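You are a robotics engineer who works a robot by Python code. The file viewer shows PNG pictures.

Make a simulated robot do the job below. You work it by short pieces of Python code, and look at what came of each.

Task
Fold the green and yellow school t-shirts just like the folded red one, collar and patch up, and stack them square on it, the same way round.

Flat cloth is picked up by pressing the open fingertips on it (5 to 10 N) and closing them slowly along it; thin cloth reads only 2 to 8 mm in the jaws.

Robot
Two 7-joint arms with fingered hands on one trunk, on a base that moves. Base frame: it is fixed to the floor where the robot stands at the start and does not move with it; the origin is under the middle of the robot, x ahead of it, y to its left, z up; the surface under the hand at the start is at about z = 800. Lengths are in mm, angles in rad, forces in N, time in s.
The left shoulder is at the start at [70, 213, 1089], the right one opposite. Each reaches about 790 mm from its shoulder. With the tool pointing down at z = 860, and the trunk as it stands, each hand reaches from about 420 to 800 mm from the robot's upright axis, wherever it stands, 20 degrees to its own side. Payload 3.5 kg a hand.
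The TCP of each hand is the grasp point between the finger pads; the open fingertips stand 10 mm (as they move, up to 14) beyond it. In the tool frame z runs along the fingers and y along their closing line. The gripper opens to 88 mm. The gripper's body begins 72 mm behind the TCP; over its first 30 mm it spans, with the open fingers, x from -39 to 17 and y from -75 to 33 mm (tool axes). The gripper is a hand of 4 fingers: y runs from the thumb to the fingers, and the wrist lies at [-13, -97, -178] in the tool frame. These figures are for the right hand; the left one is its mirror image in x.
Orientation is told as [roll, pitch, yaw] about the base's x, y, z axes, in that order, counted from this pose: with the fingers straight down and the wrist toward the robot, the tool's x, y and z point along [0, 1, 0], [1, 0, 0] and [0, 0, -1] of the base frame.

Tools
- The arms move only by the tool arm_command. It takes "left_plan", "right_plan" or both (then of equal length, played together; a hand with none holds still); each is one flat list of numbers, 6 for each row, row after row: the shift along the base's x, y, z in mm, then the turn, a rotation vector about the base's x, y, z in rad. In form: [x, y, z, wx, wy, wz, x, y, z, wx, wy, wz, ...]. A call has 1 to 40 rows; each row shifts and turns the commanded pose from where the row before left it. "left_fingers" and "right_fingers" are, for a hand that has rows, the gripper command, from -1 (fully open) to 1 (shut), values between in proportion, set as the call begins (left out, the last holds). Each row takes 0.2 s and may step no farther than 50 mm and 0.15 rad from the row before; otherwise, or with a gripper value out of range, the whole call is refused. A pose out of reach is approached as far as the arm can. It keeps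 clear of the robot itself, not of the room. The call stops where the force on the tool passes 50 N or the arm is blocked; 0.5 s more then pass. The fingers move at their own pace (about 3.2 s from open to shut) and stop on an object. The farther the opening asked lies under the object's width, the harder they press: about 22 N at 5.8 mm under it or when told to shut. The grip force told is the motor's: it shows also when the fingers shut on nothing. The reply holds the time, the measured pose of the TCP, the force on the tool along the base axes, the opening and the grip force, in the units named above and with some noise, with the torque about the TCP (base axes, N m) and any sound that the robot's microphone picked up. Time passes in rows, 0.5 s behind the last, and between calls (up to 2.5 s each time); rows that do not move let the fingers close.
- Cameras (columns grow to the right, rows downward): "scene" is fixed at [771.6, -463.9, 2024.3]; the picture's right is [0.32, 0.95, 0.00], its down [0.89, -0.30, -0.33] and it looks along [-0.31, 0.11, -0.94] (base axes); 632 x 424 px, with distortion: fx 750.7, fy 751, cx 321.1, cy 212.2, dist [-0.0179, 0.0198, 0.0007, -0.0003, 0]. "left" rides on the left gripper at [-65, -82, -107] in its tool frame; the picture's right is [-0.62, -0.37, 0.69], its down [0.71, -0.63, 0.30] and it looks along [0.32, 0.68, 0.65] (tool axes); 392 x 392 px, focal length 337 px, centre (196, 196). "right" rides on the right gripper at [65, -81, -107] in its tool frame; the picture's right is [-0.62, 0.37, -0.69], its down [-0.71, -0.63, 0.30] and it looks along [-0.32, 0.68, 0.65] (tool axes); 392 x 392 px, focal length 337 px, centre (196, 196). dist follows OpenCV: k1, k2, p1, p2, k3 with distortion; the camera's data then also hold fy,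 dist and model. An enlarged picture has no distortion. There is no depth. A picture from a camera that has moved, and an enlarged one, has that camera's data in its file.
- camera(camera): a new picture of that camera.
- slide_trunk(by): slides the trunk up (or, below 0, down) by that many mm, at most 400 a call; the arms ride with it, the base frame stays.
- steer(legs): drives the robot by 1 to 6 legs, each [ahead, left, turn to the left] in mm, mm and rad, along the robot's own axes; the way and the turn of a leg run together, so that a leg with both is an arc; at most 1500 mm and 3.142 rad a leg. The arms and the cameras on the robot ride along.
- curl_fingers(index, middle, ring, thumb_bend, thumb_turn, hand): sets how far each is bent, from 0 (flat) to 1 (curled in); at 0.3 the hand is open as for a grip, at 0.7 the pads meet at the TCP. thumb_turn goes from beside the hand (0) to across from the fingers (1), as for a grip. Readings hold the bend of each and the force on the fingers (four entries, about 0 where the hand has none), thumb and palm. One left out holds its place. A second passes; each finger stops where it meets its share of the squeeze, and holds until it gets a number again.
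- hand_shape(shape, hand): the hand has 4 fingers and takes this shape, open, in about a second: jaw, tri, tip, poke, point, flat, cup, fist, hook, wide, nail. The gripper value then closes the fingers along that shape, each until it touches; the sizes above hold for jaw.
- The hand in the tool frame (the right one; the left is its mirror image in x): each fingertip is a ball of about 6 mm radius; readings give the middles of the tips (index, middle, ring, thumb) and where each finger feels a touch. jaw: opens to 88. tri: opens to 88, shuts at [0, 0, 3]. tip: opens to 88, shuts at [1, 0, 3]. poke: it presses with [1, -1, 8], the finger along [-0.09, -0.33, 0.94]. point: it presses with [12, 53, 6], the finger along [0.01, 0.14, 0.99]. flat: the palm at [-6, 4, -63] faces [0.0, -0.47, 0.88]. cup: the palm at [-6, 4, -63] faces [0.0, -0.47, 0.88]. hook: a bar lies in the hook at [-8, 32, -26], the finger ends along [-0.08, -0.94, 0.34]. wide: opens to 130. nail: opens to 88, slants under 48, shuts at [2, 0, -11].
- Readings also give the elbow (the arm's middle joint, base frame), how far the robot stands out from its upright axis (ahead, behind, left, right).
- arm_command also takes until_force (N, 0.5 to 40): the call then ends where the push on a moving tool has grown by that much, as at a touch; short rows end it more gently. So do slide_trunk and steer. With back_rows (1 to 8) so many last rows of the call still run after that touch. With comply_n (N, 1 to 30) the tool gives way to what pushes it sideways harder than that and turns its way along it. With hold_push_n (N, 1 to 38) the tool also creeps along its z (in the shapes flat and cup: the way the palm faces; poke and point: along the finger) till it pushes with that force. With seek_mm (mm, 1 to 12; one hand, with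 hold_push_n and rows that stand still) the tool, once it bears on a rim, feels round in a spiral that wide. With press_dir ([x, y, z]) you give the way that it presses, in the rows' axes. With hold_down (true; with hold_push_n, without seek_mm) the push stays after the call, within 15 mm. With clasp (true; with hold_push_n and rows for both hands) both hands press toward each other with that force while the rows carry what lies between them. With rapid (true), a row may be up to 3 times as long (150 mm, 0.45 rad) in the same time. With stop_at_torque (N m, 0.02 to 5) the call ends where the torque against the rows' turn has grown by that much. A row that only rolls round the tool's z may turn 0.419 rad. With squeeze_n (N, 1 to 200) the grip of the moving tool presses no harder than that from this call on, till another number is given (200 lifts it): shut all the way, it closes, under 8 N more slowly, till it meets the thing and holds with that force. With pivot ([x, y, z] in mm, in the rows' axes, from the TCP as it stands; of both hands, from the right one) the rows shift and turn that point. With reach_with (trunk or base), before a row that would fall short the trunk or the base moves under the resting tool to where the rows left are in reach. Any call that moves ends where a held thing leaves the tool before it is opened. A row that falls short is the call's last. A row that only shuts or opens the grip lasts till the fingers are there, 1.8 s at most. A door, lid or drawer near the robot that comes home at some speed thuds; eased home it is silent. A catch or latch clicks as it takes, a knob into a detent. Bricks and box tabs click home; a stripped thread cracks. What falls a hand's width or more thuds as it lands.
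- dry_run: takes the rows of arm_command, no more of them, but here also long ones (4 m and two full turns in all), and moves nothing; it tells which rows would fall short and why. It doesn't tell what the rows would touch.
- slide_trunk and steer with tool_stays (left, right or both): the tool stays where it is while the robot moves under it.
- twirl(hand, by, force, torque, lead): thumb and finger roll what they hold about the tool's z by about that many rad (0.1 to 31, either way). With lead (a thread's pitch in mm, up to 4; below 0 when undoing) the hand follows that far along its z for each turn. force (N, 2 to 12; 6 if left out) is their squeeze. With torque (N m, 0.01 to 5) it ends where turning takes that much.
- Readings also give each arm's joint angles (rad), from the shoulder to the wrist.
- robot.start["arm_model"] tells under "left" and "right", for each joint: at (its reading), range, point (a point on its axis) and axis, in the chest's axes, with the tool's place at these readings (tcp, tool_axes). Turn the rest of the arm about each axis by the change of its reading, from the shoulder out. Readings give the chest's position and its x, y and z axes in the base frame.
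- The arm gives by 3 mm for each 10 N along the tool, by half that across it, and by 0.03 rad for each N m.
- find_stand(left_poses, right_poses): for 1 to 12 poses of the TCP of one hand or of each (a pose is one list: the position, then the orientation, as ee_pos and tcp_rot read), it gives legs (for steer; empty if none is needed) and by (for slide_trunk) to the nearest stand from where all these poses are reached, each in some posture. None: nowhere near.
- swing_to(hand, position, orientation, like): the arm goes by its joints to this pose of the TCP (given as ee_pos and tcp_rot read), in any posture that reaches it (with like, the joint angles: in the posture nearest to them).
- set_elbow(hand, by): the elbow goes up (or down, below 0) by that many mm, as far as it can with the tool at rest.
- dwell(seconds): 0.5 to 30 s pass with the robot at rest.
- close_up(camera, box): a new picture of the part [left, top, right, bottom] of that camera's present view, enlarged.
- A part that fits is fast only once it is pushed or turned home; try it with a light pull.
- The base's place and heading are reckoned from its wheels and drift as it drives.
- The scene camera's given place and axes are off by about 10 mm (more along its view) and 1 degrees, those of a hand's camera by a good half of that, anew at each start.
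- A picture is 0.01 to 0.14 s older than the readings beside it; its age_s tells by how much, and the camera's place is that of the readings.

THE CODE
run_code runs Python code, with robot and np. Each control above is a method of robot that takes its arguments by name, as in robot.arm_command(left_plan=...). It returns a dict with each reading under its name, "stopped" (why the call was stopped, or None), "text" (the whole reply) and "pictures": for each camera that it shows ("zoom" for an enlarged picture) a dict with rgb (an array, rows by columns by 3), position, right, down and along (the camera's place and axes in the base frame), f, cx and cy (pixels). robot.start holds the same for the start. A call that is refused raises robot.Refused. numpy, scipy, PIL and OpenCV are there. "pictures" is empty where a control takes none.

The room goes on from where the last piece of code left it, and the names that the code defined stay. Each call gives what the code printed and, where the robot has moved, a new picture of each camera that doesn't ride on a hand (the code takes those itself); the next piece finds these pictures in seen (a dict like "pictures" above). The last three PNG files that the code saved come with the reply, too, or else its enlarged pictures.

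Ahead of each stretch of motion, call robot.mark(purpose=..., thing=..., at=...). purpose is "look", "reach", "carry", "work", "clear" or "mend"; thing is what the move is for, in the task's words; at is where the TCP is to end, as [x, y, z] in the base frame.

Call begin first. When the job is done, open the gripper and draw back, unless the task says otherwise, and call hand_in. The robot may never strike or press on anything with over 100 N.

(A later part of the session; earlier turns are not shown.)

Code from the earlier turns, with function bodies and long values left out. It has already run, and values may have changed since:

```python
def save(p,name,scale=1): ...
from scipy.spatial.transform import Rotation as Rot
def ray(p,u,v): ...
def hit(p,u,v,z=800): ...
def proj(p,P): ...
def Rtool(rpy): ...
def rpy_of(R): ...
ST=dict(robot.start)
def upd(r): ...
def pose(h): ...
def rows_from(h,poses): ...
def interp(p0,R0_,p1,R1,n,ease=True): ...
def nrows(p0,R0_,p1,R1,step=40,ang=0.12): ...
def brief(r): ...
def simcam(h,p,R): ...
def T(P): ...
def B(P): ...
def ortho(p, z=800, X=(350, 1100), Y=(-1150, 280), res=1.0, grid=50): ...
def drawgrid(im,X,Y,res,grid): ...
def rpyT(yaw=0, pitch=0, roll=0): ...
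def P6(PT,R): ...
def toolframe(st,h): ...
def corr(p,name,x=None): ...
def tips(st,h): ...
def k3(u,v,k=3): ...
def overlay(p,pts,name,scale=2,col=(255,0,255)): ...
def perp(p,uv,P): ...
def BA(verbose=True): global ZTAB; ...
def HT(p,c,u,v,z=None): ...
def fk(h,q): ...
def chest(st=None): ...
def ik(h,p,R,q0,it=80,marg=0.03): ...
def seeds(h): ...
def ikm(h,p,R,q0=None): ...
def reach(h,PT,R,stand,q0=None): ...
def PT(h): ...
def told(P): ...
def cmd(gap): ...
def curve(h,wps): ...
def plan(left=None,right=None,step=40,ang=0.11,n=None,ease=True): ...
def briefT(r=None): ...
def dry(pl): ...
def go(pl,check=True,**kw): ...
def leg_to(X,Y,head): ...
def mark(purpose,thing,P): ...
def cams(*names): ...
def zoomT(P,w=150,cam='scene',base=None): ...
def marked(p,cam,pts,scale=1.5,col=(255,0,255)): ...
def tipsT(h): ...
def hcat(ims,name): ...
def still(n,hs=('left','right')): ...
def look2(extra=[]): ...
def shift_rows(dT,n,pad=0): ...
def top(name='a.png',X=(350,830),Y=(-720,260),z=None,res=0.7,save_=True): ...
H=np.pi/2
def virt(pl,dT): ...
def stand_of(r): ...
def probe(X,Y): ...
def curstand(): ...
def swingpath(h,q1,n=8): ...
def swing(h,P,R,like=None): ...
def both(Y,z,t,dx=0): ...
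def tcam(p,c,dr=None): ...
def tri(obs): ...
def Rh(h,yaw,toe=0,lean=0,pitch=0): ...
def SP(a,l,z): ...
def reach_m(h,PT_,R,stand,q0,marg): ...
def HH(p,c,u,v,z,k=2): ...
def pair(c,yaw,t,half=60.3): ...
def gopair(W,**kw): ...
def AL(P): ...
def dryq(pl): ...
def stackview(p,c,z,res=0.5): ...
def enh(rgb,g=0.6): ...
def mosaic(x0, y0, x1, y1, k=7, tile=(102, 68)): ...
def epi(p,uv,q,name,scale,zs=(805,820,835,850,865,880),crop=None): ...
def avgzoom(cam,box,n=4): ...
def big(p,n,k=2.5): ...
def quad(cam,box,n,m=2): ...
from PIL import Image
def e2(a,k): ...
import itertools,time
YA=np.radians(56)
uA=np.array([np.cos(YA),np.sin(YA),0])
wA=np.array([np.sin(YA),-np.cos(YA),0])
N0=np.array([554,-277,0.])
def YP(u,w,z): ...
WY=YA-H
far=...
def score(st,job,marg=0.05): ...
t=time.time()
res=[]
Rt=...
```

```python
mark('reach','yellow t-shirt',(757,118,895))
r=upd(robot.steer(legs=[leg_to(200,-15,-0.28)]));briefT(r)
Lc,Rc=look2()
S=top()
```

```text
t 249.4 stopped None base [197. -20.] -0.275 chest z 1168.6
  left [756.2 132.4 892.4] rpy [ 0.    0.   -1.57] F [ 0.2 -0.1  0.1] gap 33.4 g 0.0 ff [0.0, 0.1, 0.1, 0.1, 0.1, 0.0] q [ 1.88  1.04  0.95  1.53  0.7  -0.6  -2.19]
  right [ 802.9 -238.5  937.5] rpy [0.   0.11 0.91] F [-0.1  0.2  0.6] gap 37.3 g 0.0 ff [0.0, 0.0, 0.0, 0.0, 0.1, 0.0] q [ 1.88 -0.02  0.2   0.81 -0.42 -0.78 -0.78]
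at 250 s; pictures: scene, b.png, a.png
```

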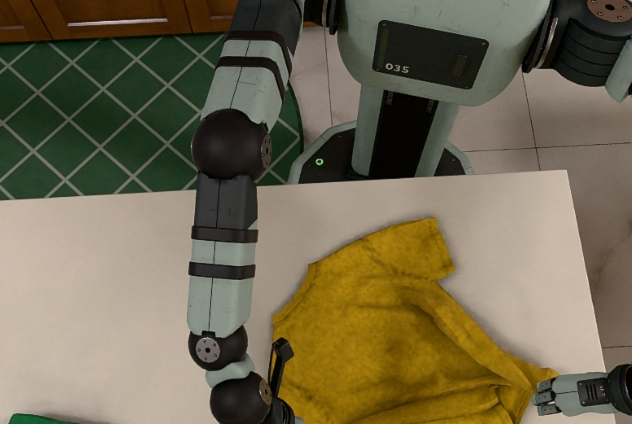

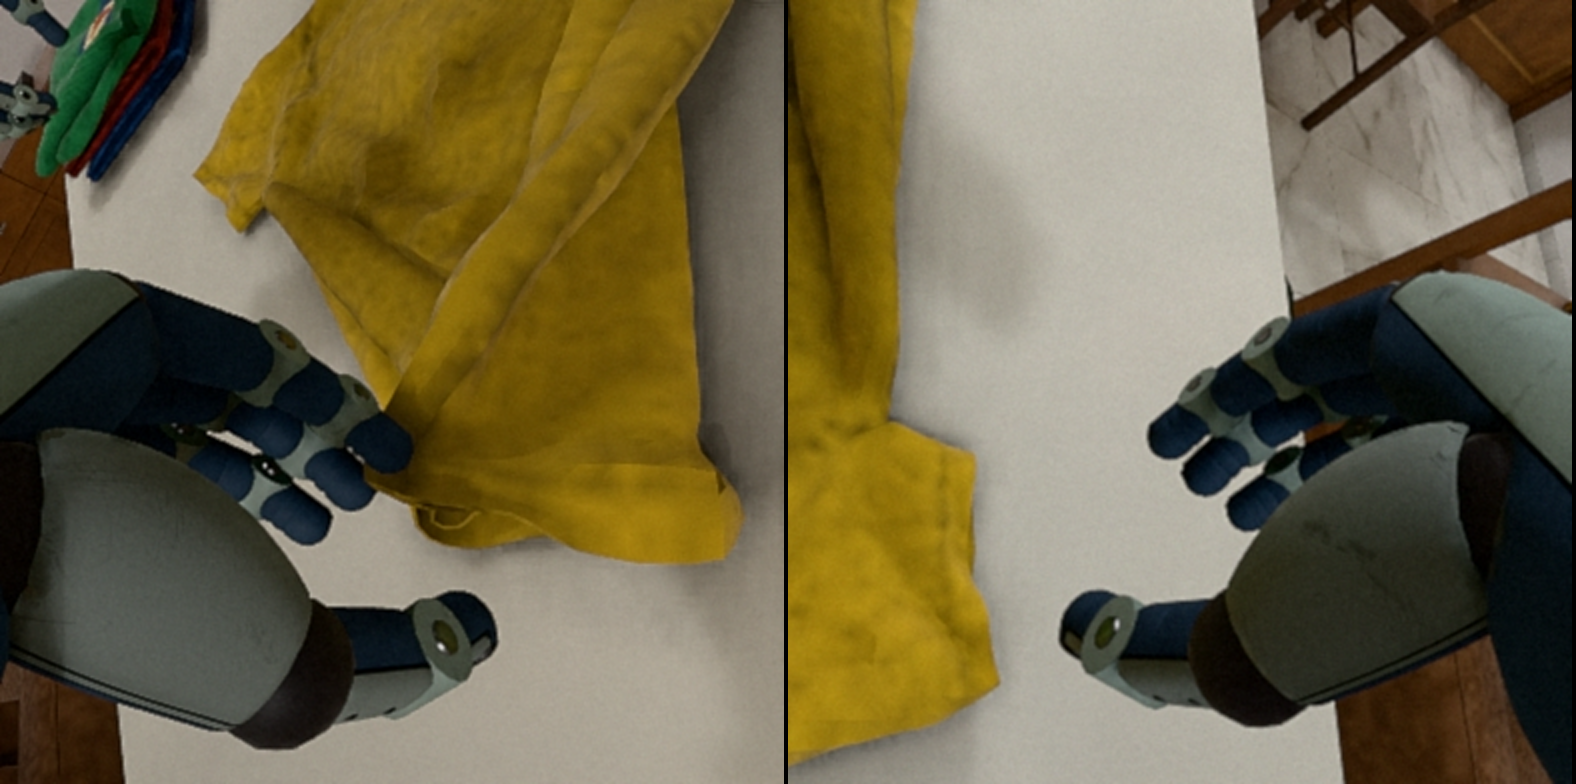

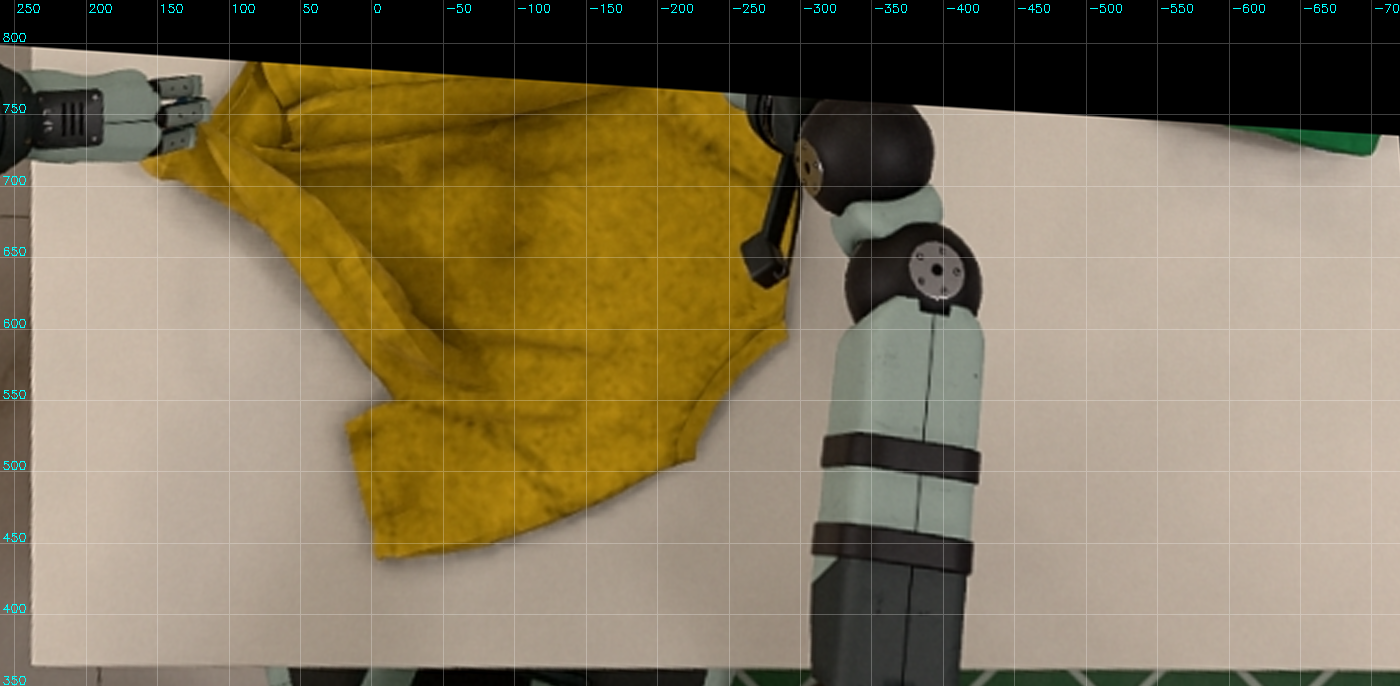

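```python
zl=avgzoom('left',[130,160,310,340],4)
zs=avgzoom('scene',[470,340,596,424],4)
Image.fromarray(e2(zs['rgb'],2)).save('a.png'); Image.fromarray(e2(zl['rgb'],3)).save('b.png')
print(tipsT('left').round())
```

```text
[[751. 111. 889.]
 [765. 112. 889.]
 [780. 111. 892.]
 [757. 156. 891.]]
at 250 s; pictures: a.png, b.png
```

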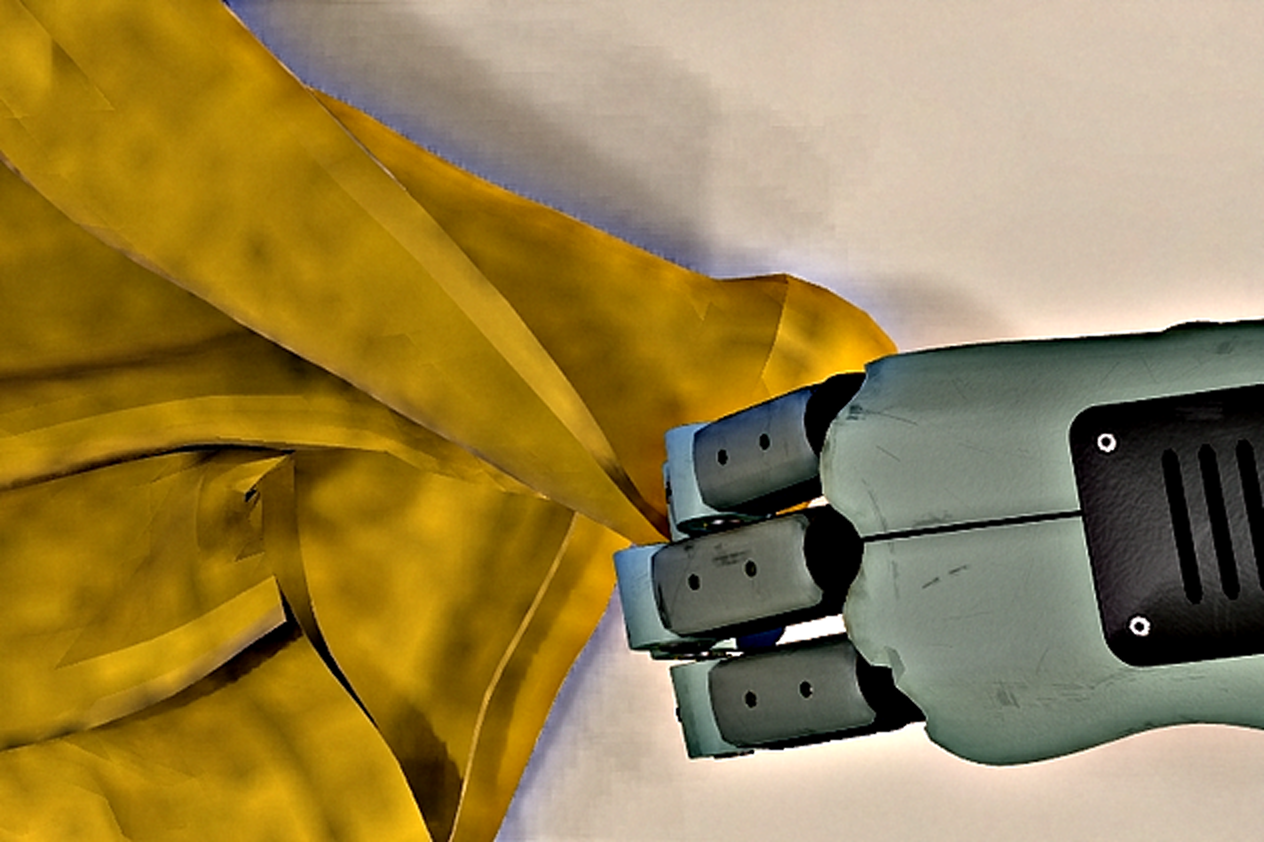

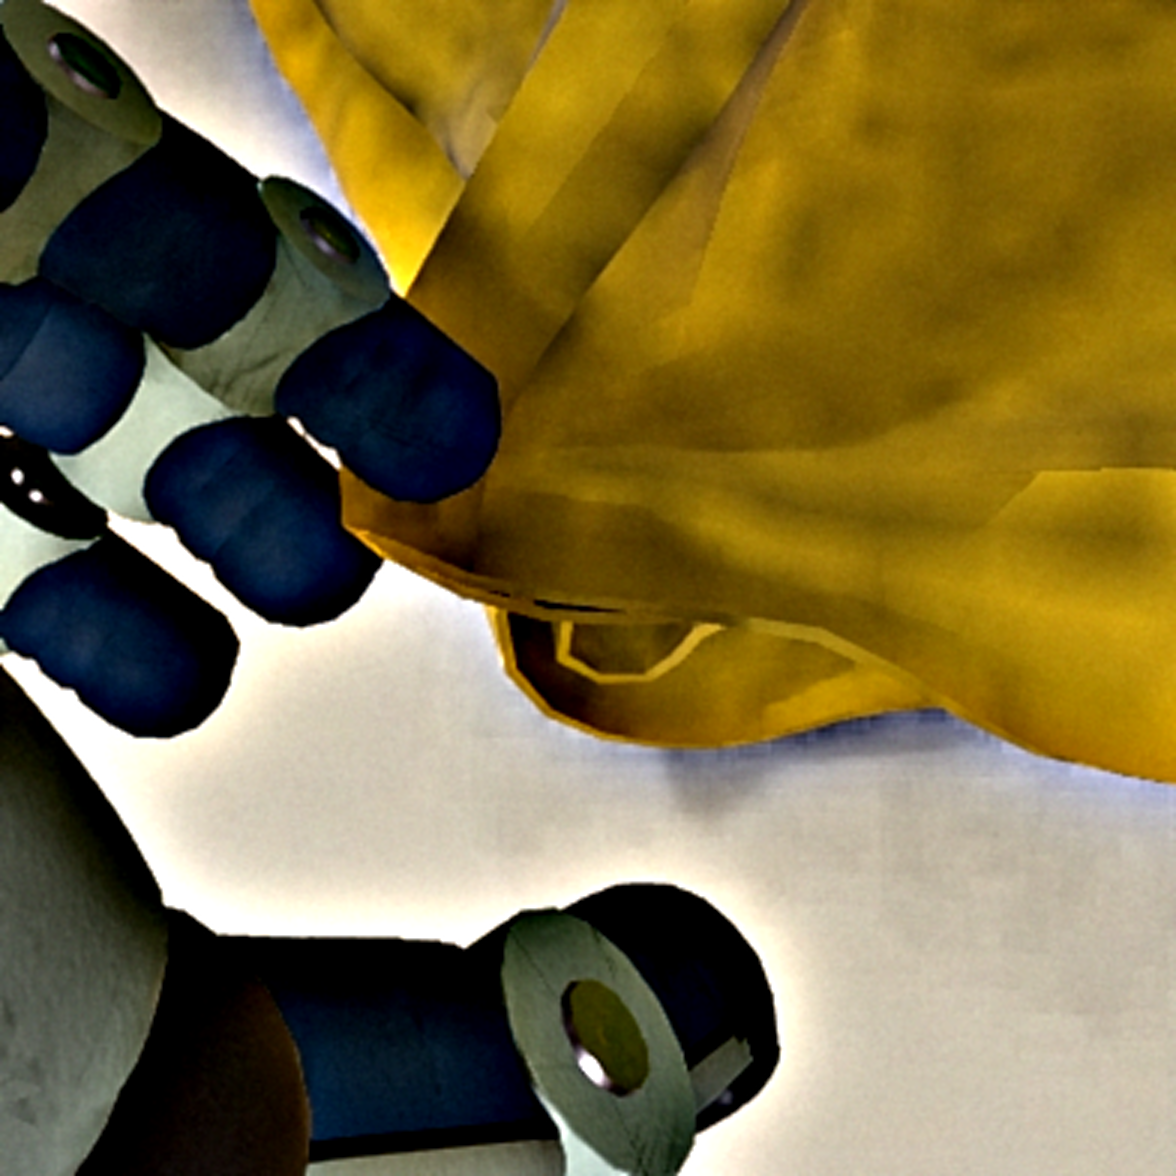

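```python
print({k:v for k,v in ST.items() if 'bend' in k or 'curl' in k})
mark('mend','yellow t-shirt',(744,168,826))
r=go(plan(left=[((748,155,862),None),((744,168,826),None)],step=22))
Lc,Rc=look2()
S=top()
```

```text
{'left_bend': [0.56, 0.55, 0.55, 0.55, 1.0], 'right_bend': [0.54, 0.53, 0.54, 0.52, 1.0]}
t 251.8 stopped None base [197. -20.] -0.275 chest z 1168.8
  left [744.9 167.7 828.4] rpy [ 0.    0.   -1.57] F [-0.3 -0.2  0. ] gap 33.4 g 0.0 ff [0.0, 0.0, 0.1, 0.0, 0.1, 0.0] q [ 1.75  1.07  0.88  1.47  0.56 -0.6  -2.28]
  right [ 801.6 -239.5  937.7] rpy [-0.    0.11  0.9 ] F [-0.2 -0.1  0.3] gap 37.3 g 0.2 ff [0.0, 0.0, 0.0, 0.0, 0.0, 0.0] q [ 1.88 -0.02  0.2   0.82 -0.42 -0.77 -0.78]
at 254 s; pictures: scene, b.png, a.png
```

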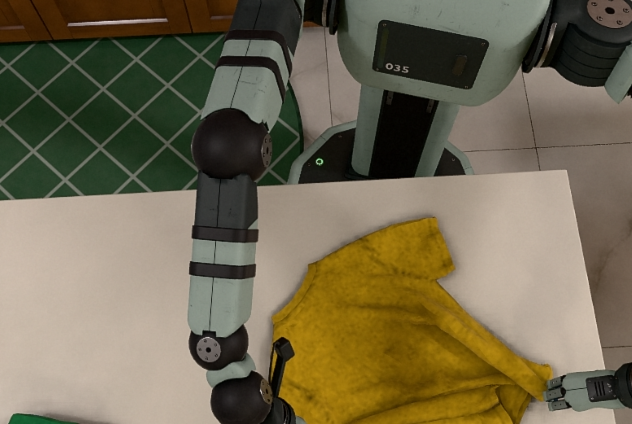

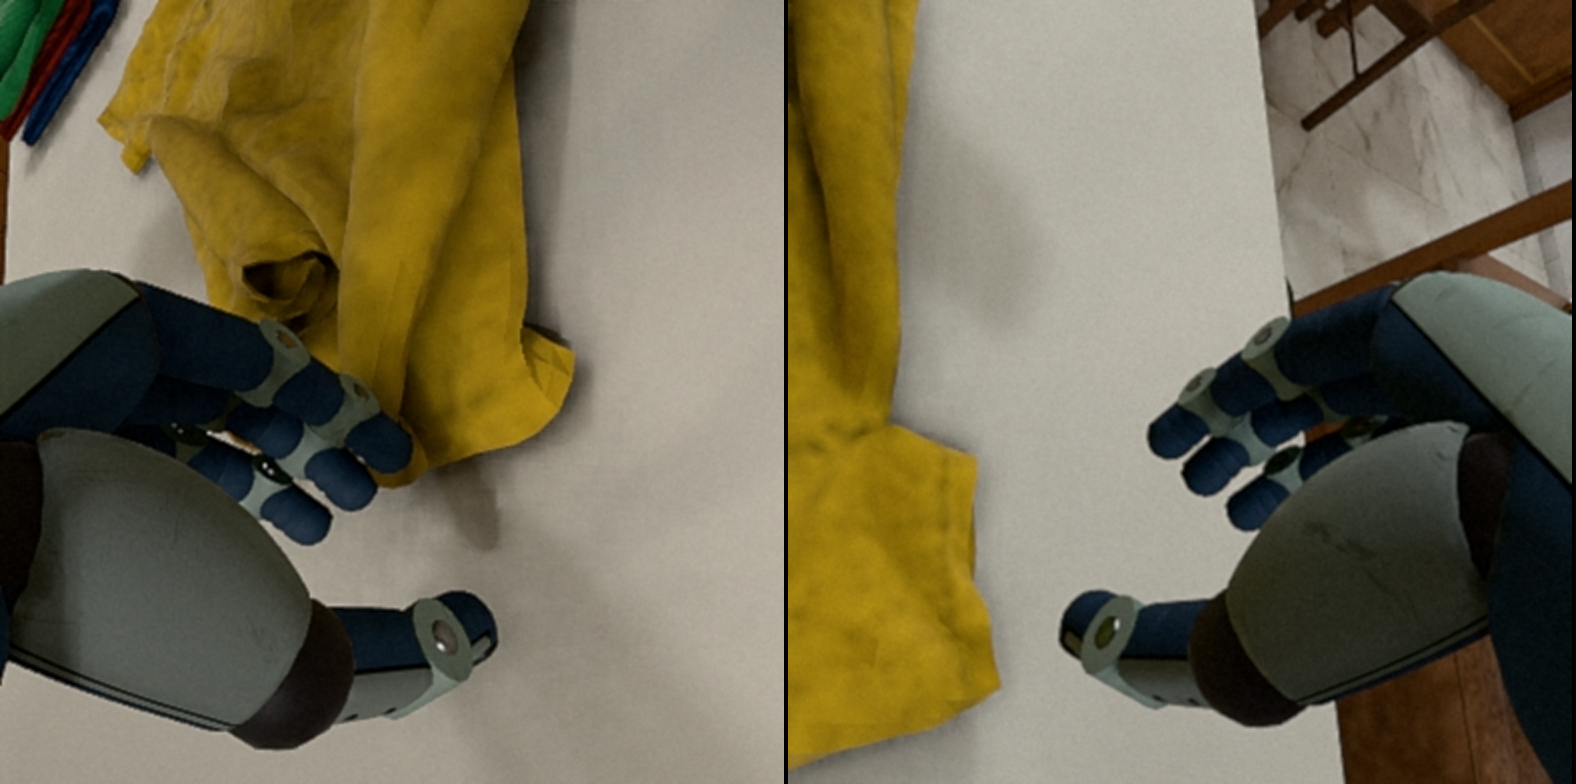

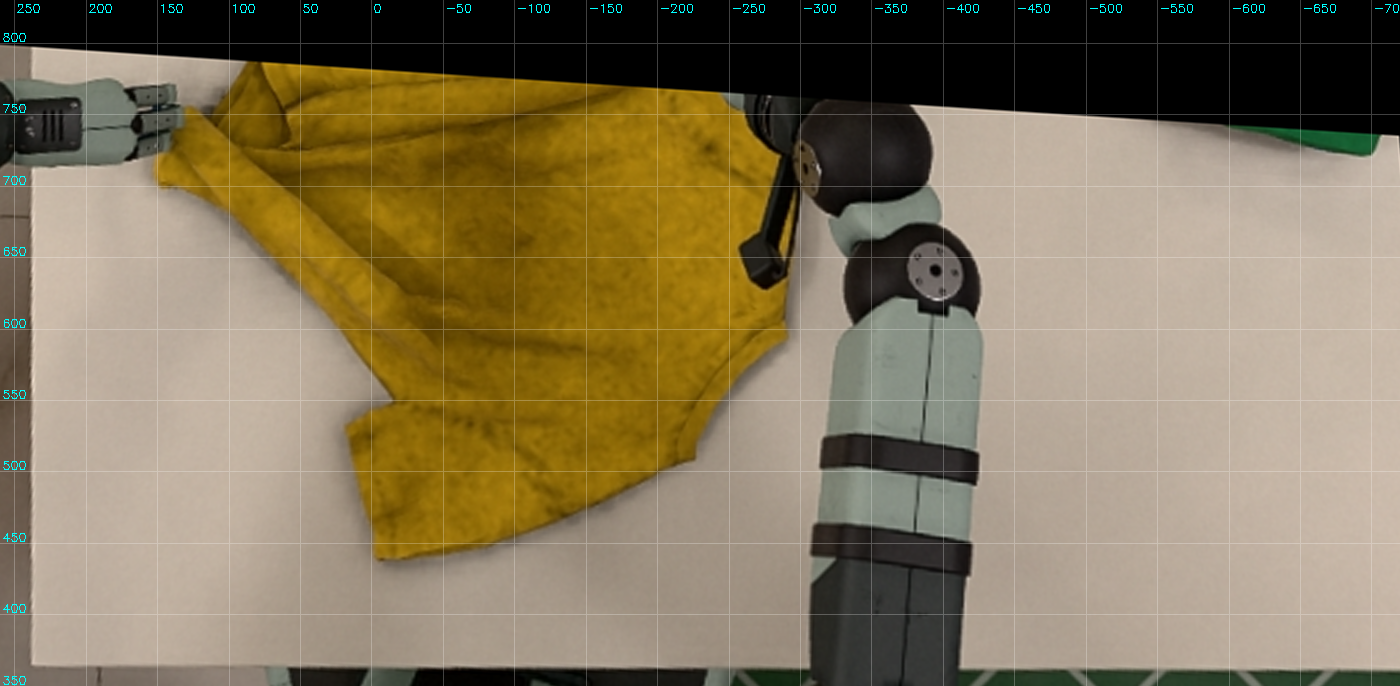

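```python
zl=avgzoom('left',[100,100,310,310],4)
zs=avgzoom('scene',[470,340,596,424],4)
Image.fromarray(e2(zs['rgb'],2)).save('a.png'); Image.fromarray(e2(zl['rgb'],3)).save('b.png')
print(tipsT('left').round())
```

```text
[[740. 147. 825.]
 [754. 147. 825.]
 [768. 146. 828.]
 [745. 191. 827.]]
at 256 s; pictures: a.png, b.png
```

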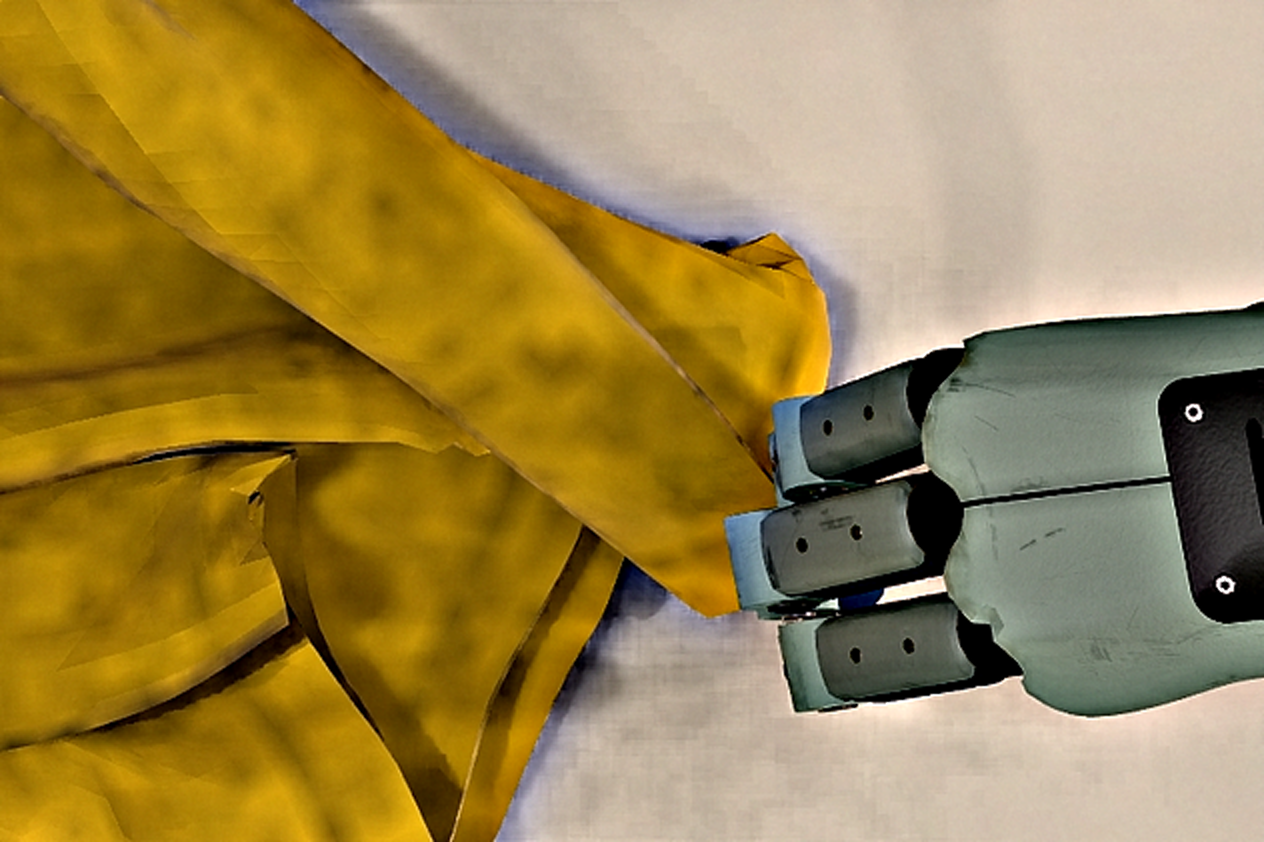

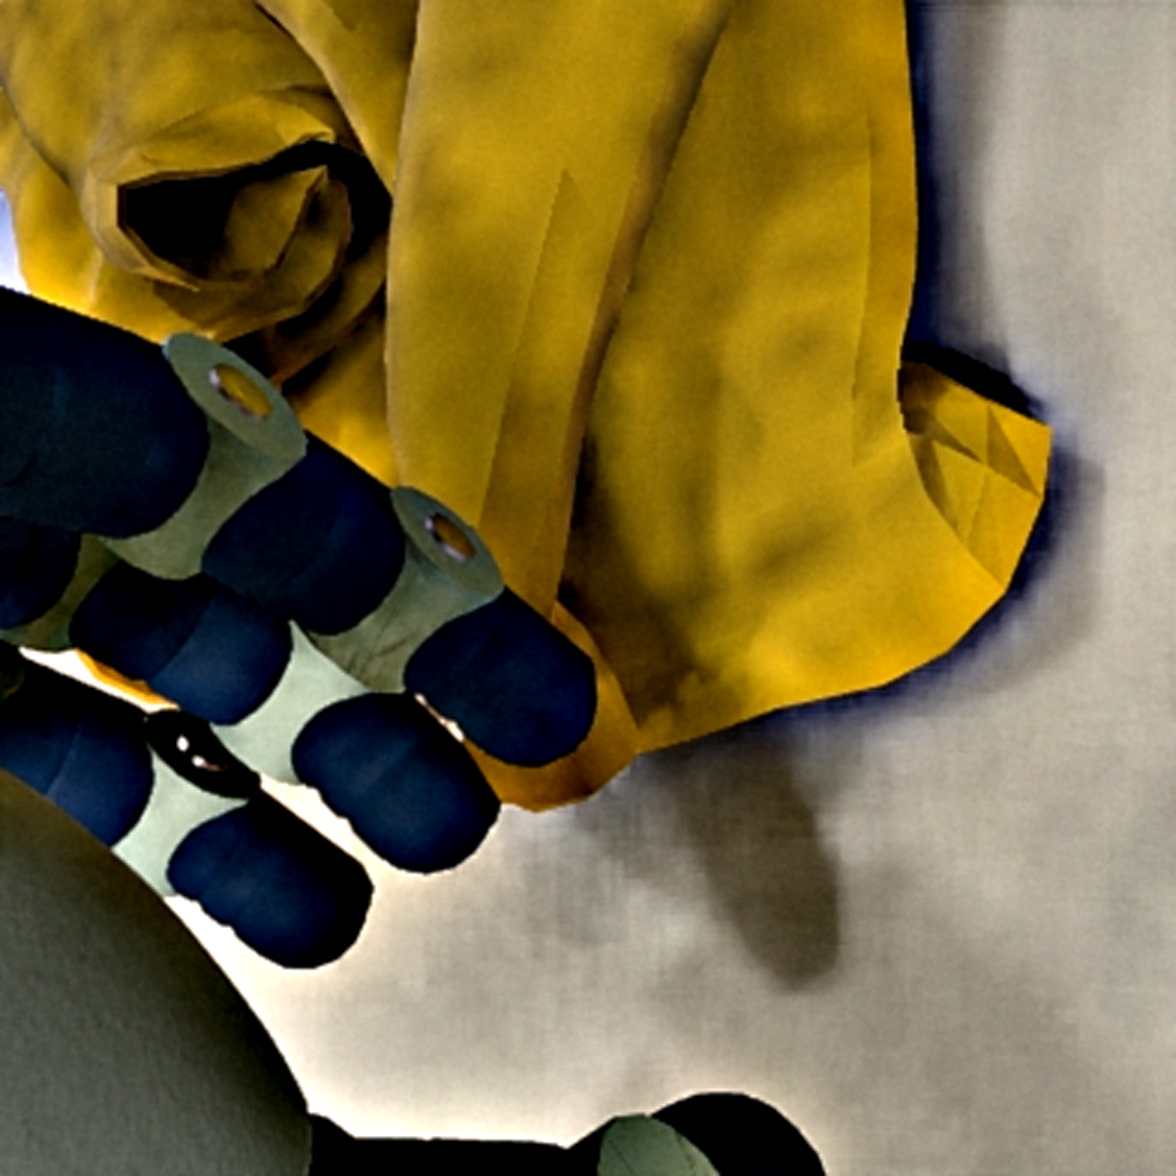

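```python
mark('mend','yellow t-shirt',(725,172,868))
r=upd(robot.curl_fingers(index=0.47,middle=0.72,ring=0.72,hand='left'))
r=go(plan(left=[((738,176,845),None),((725,172,868),rpyT(-1.35))],step=20))
Lc,Rc=look2()
S=top()
```

```text
t 258.3 stopped None base [197. -20.] -0.275 chest z 1168.8
  left [723.8 171.9 868.2] rpy [-0.    0.   -1.35] F [-0.3  0.  -0.4] gap 39.1 g 0.1 ff [0.0, 0.1, 0.1, 0.1, 0.0, 0.1] q [ 1.9   1.26  0.9   1.72  0.65 -0.4  -2.08]
  right [ 801.3 -239.3  937.9] rpy [-0.   0.1  0.9] F [-0.2  0.1  0.4] gap 37.3 g 0.1 ff [0.0, 0.1, 0.0, 0.0, 0.0, 0.0] q [ 1.88 -0.02  0.2   0.81 -0.42 -0.77 -0.78]
at 258 s; pictures: scene, b.png, a.png
```

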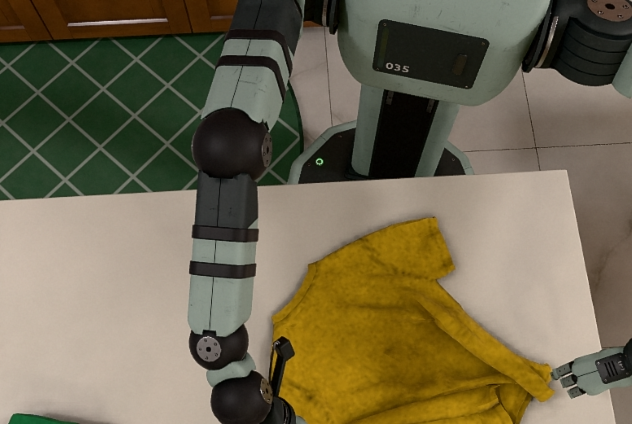

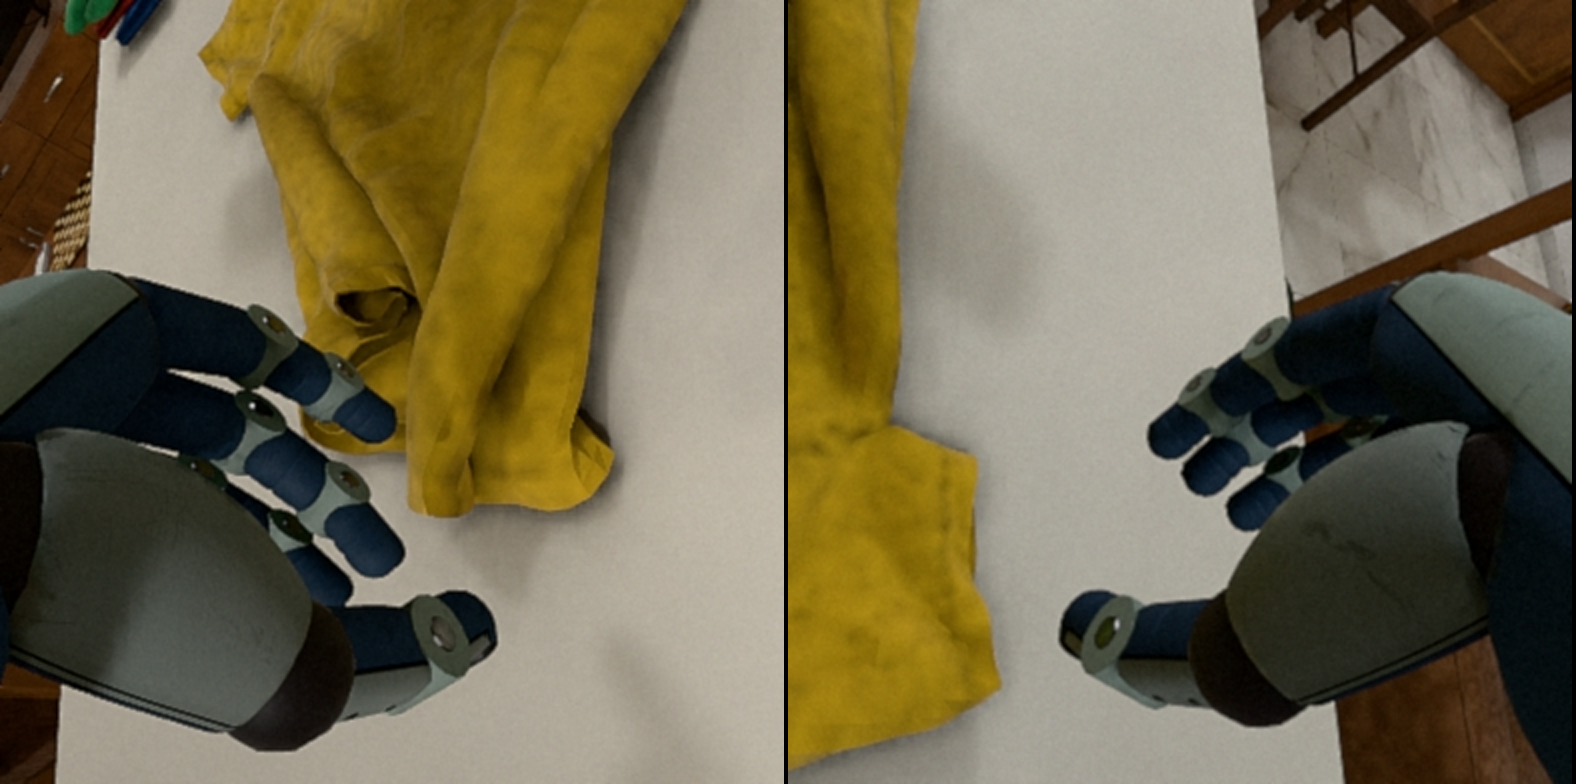

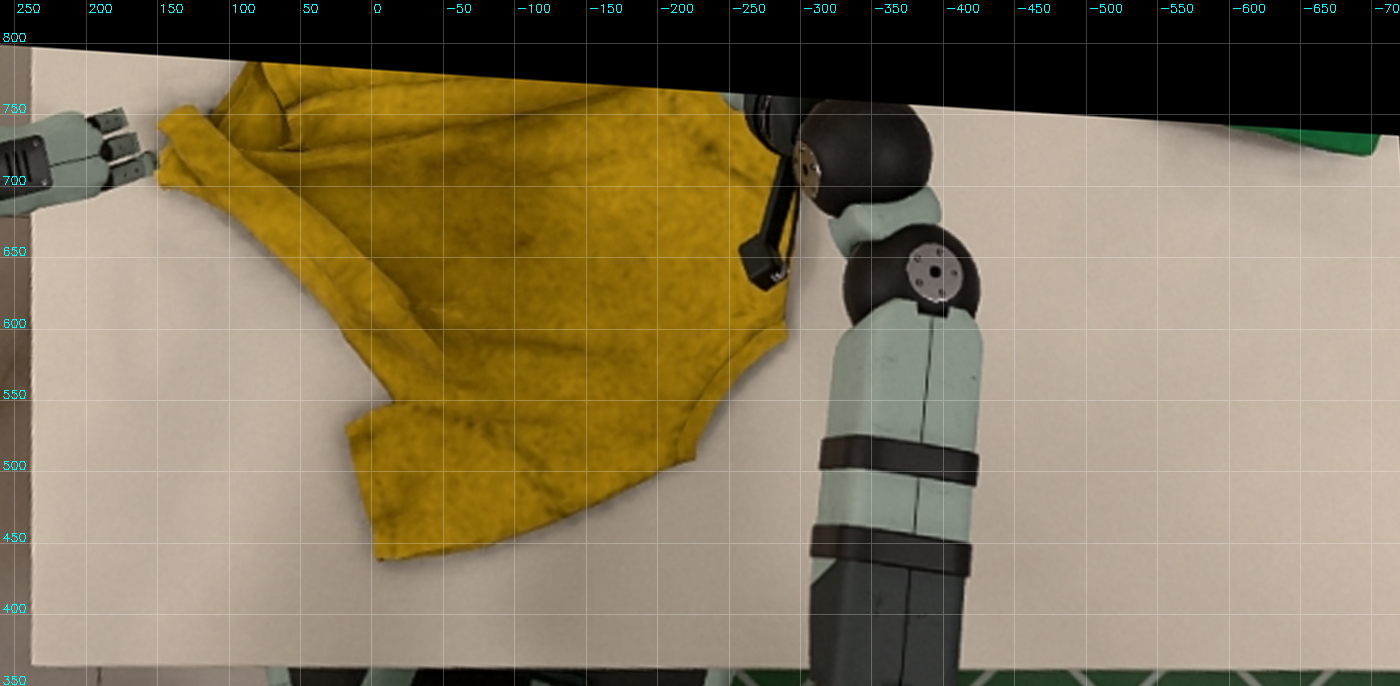

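```python
zl=avgzoom('left',[140,110,320,290],4)
zs=avgzoom('scene',[470,340,596,424],4)
Image.fromarray(e2(zs['rgb'],2)).save('a.png'); Image.fromarray(e2(zl['rgb'],3)).save('b.png')
```

```text
at 258 s; pictures: a.png, b.png
```

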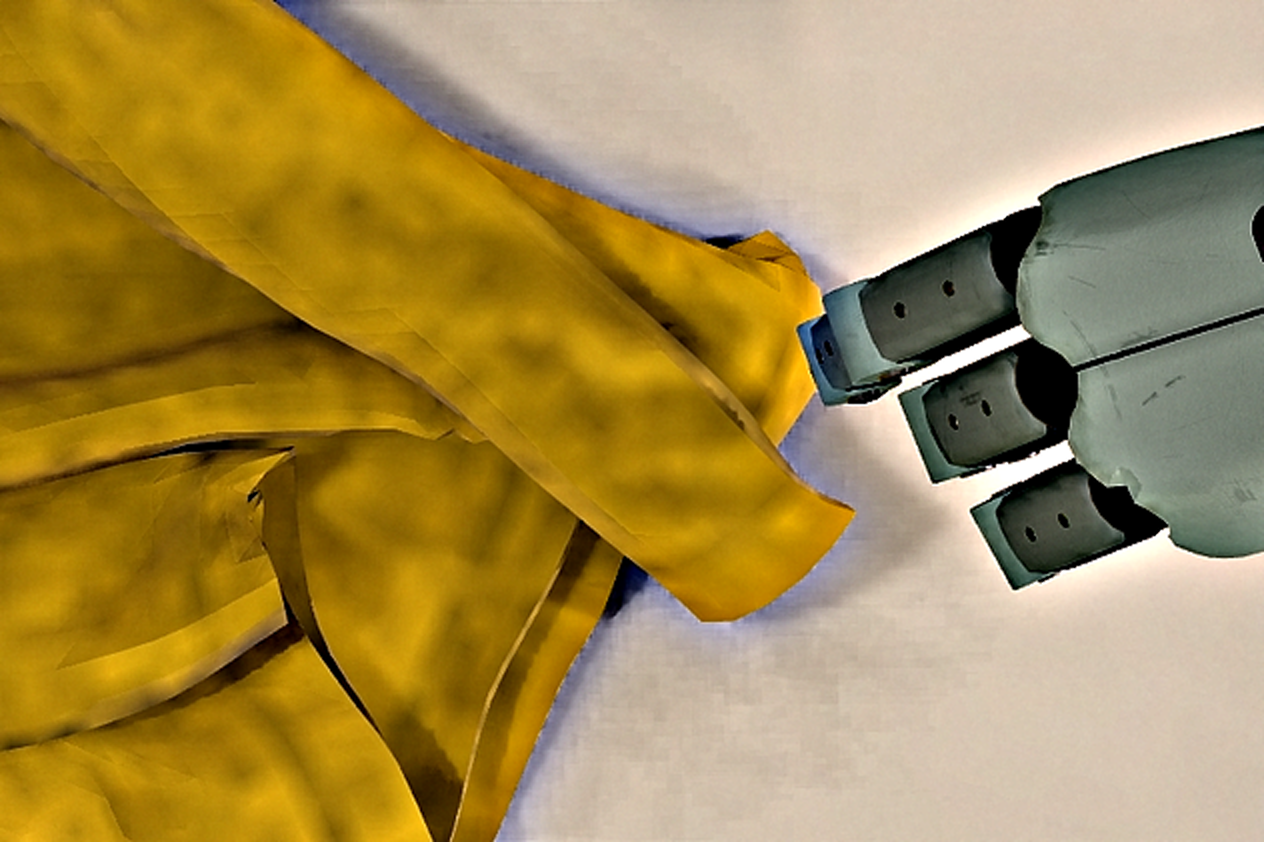

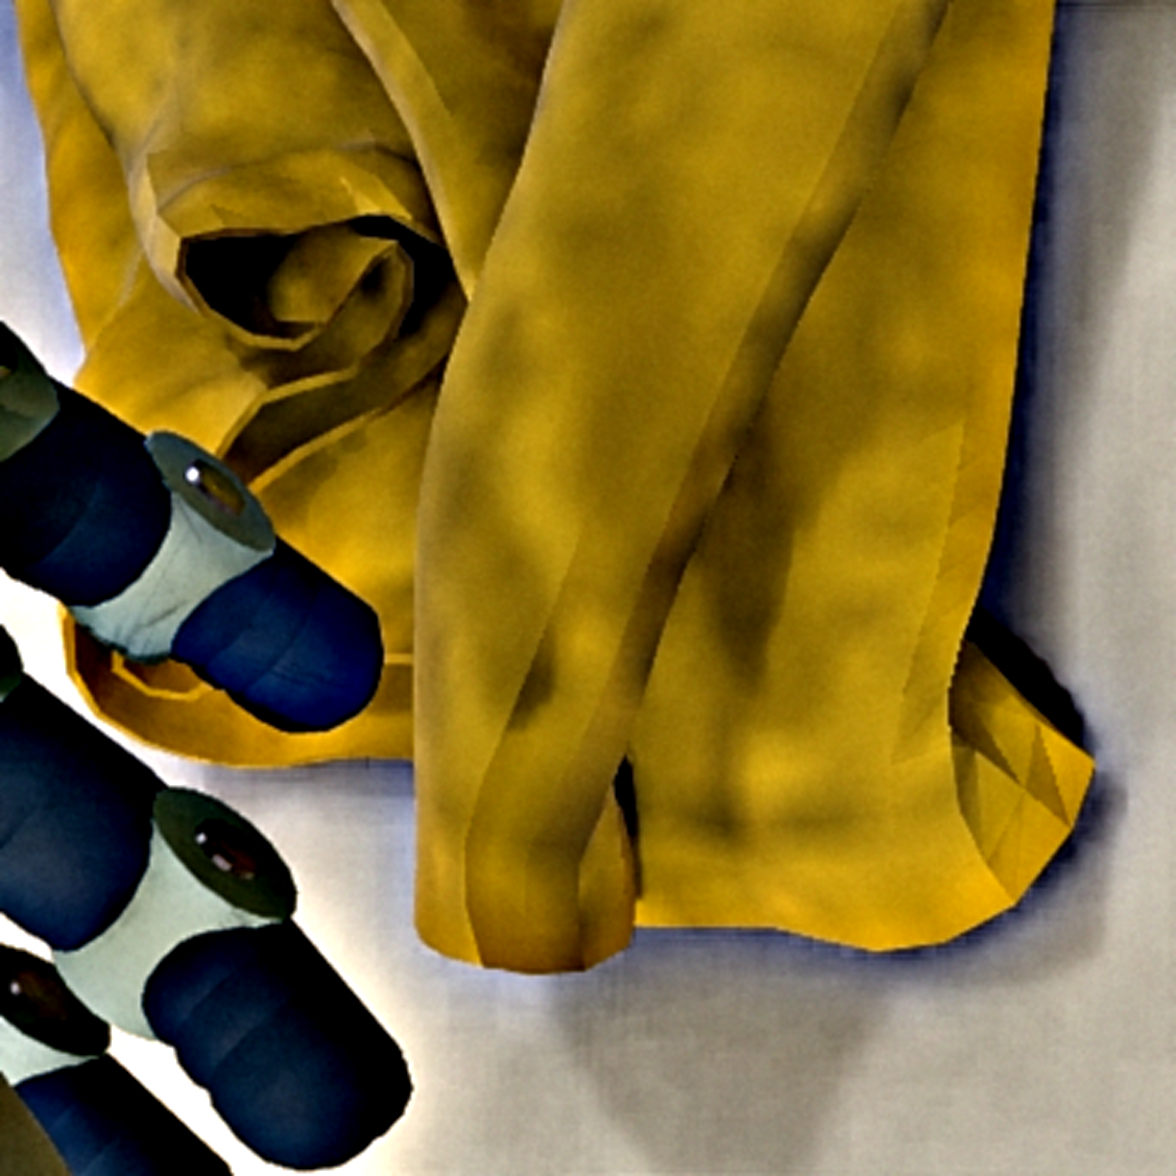

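```python
cs,cl=tcam(zs,'scene'),tcam(zl,'left')
for nm,a,b in [('HL',(290,610),(180,250)),('Sfold',(295,452),(445,250)),('HRtip',(768,232),(1092,770)),('HR2',(820,290),(1015,905)),('pleat',(853,510),(580,968))]:
    print(nm,tri([(cs,k3(*a,2)),(cl,k3(*b,3))]))
print(HH(zs,'scene',768,232,806).round(),HH(zl,'left',1092,770,806,3).round())
for st in [(197,-20,-0.275,1170),(260,-20,-0.1,1170),(260,-20,0.05,1170),(290,-20,0.0,1170),(250,0,0.15,1170),(230,20,0.1,1170),(200,20,0.2,1170),(197,-20,0.15,1170),(197,-20,0.15,1120)]:
    job={'left':[((706,138,814),rpyT(-0.7)),((690,190,830),rpyT(-0.7))],'right':[((740,42,825),rpyT(0.5)),((925,0,830),rpyT(0.3)),((925,0,830),rpyT(0.8))]}
    print(st,score(st,job))
```

```text
HL (array([753.6,  53.9, 833.4]), [0.3, 0.3])
Sfold (array([729.5,  63.4, 815.8]), [1.3, 1.4])
HRtip (array([697.1, 148.9, 798.2]), [0.6, 0.6])
HR2 (array([707.5, 156. , 799.1]), [1.3, 1.4])
pleat (array([742.6, 148.7, 816.2]), [0.3, 0.3])
[698. 146. 806.] [695. 153. 806.]
(197, -20, -0.275, 1170) [0.0, 0.0, 0.0, 83.0, 94.0]
(260, -20, -0.1, 1170) [0.0, 0.0, 0.0, 5.0, 12.0]
(260, -20, 0.05, 1170) [0.0, 0.0, 0.0, 0.0, 0.0]
(290, -20, 0.0, 1170) [0.0, 0.0, 0.0, 0.0, 0.0]
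(250, 0, 0.15, 1170) [0.0, 0.0, 0.0, 0.0, 0.0]
(230, 20, 0.1, 1170) [0.0, 0.0, 0.0, 0.0, 0.0]
(200, 20, 0.2, 1170) [0.0, 0.0, 0.0, 0.0, 0.0]
(197, -20, 0.15, 1170) [0.0, 0.0, 0.0, 0.0, 17.0]
(197, -20, 0.15, 1120) [0.0, 0.0, 0.0, 0.0, 6.0]
at 258 s; pictures: none, as the robot has not moved
```

```python
mark('reach','yellow t-shirt',(752,36,885))
r=upd(robot.steer(legs=[leg_to(262,-15,0.06)],tool_stays='left'));briefT(r)
pl=plan(left=[((700,150,858),rpyT(-0.75))],right=[((752,30,890),rpyT(0.3))],step=45,ang=0.13)
r=go(pl,left_fingers=cmd(36),right_fingers=cmd(24))
Lc,Rc=look2()
S=top()
```

```text
t 261.4 stopped None base [261. -15.] 0.062 chest z 1168.8
  left [722.9 171.  867.8] rpy [ 0.    0.   -1.35] F [ 0.3  0.1 -0.5] gap 39.1 g 0.3 ff [0.1, 0.0, 0.0, 0.0, 0.0, 0.0] q [ 1.77  0.85  1.03  1.76  0.57 -0.34 -1.98]
  right [906.5 -24.9 937.2] rpy [0.   0.11 1.24] F [-0.1 -0.   0.4] gap 37.3 g 0.0 ff [0.0, 0.1, 0.0, 0.1, 0.0, 0.0] q [ 1.88 -0.02  0.2   0.82 -0.42 -0.77 -0.78]
t 264.3 stopped None base [261. -15.] 0.062 chest z 1168.5
  left [700.  149.9 857.6] rpy [-0.    0.   -0.76] F [-0.2  0.3 -0.5] gap 36.8 g 0.0 ff [0.1, 0.0, 0.0, 0.0, 0.1, 0.0] q [ 1.71  0.92  1.06  2.09  0.54  0.28 -1.4 ]
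  right [750.9  29.2 891.8] rpy [-0.  -0.   0.3] F [-0.  -0.3  0.6] gap 23.5 g 0.1 ff [0.0, 0.0, 0.1, 0.0, 0.0, 0.1] q [ 2.23 -0.22  0.58  1.88  0.46  0.3   0.16]
at 264 s; pictures: scene, b.png, a.png
```

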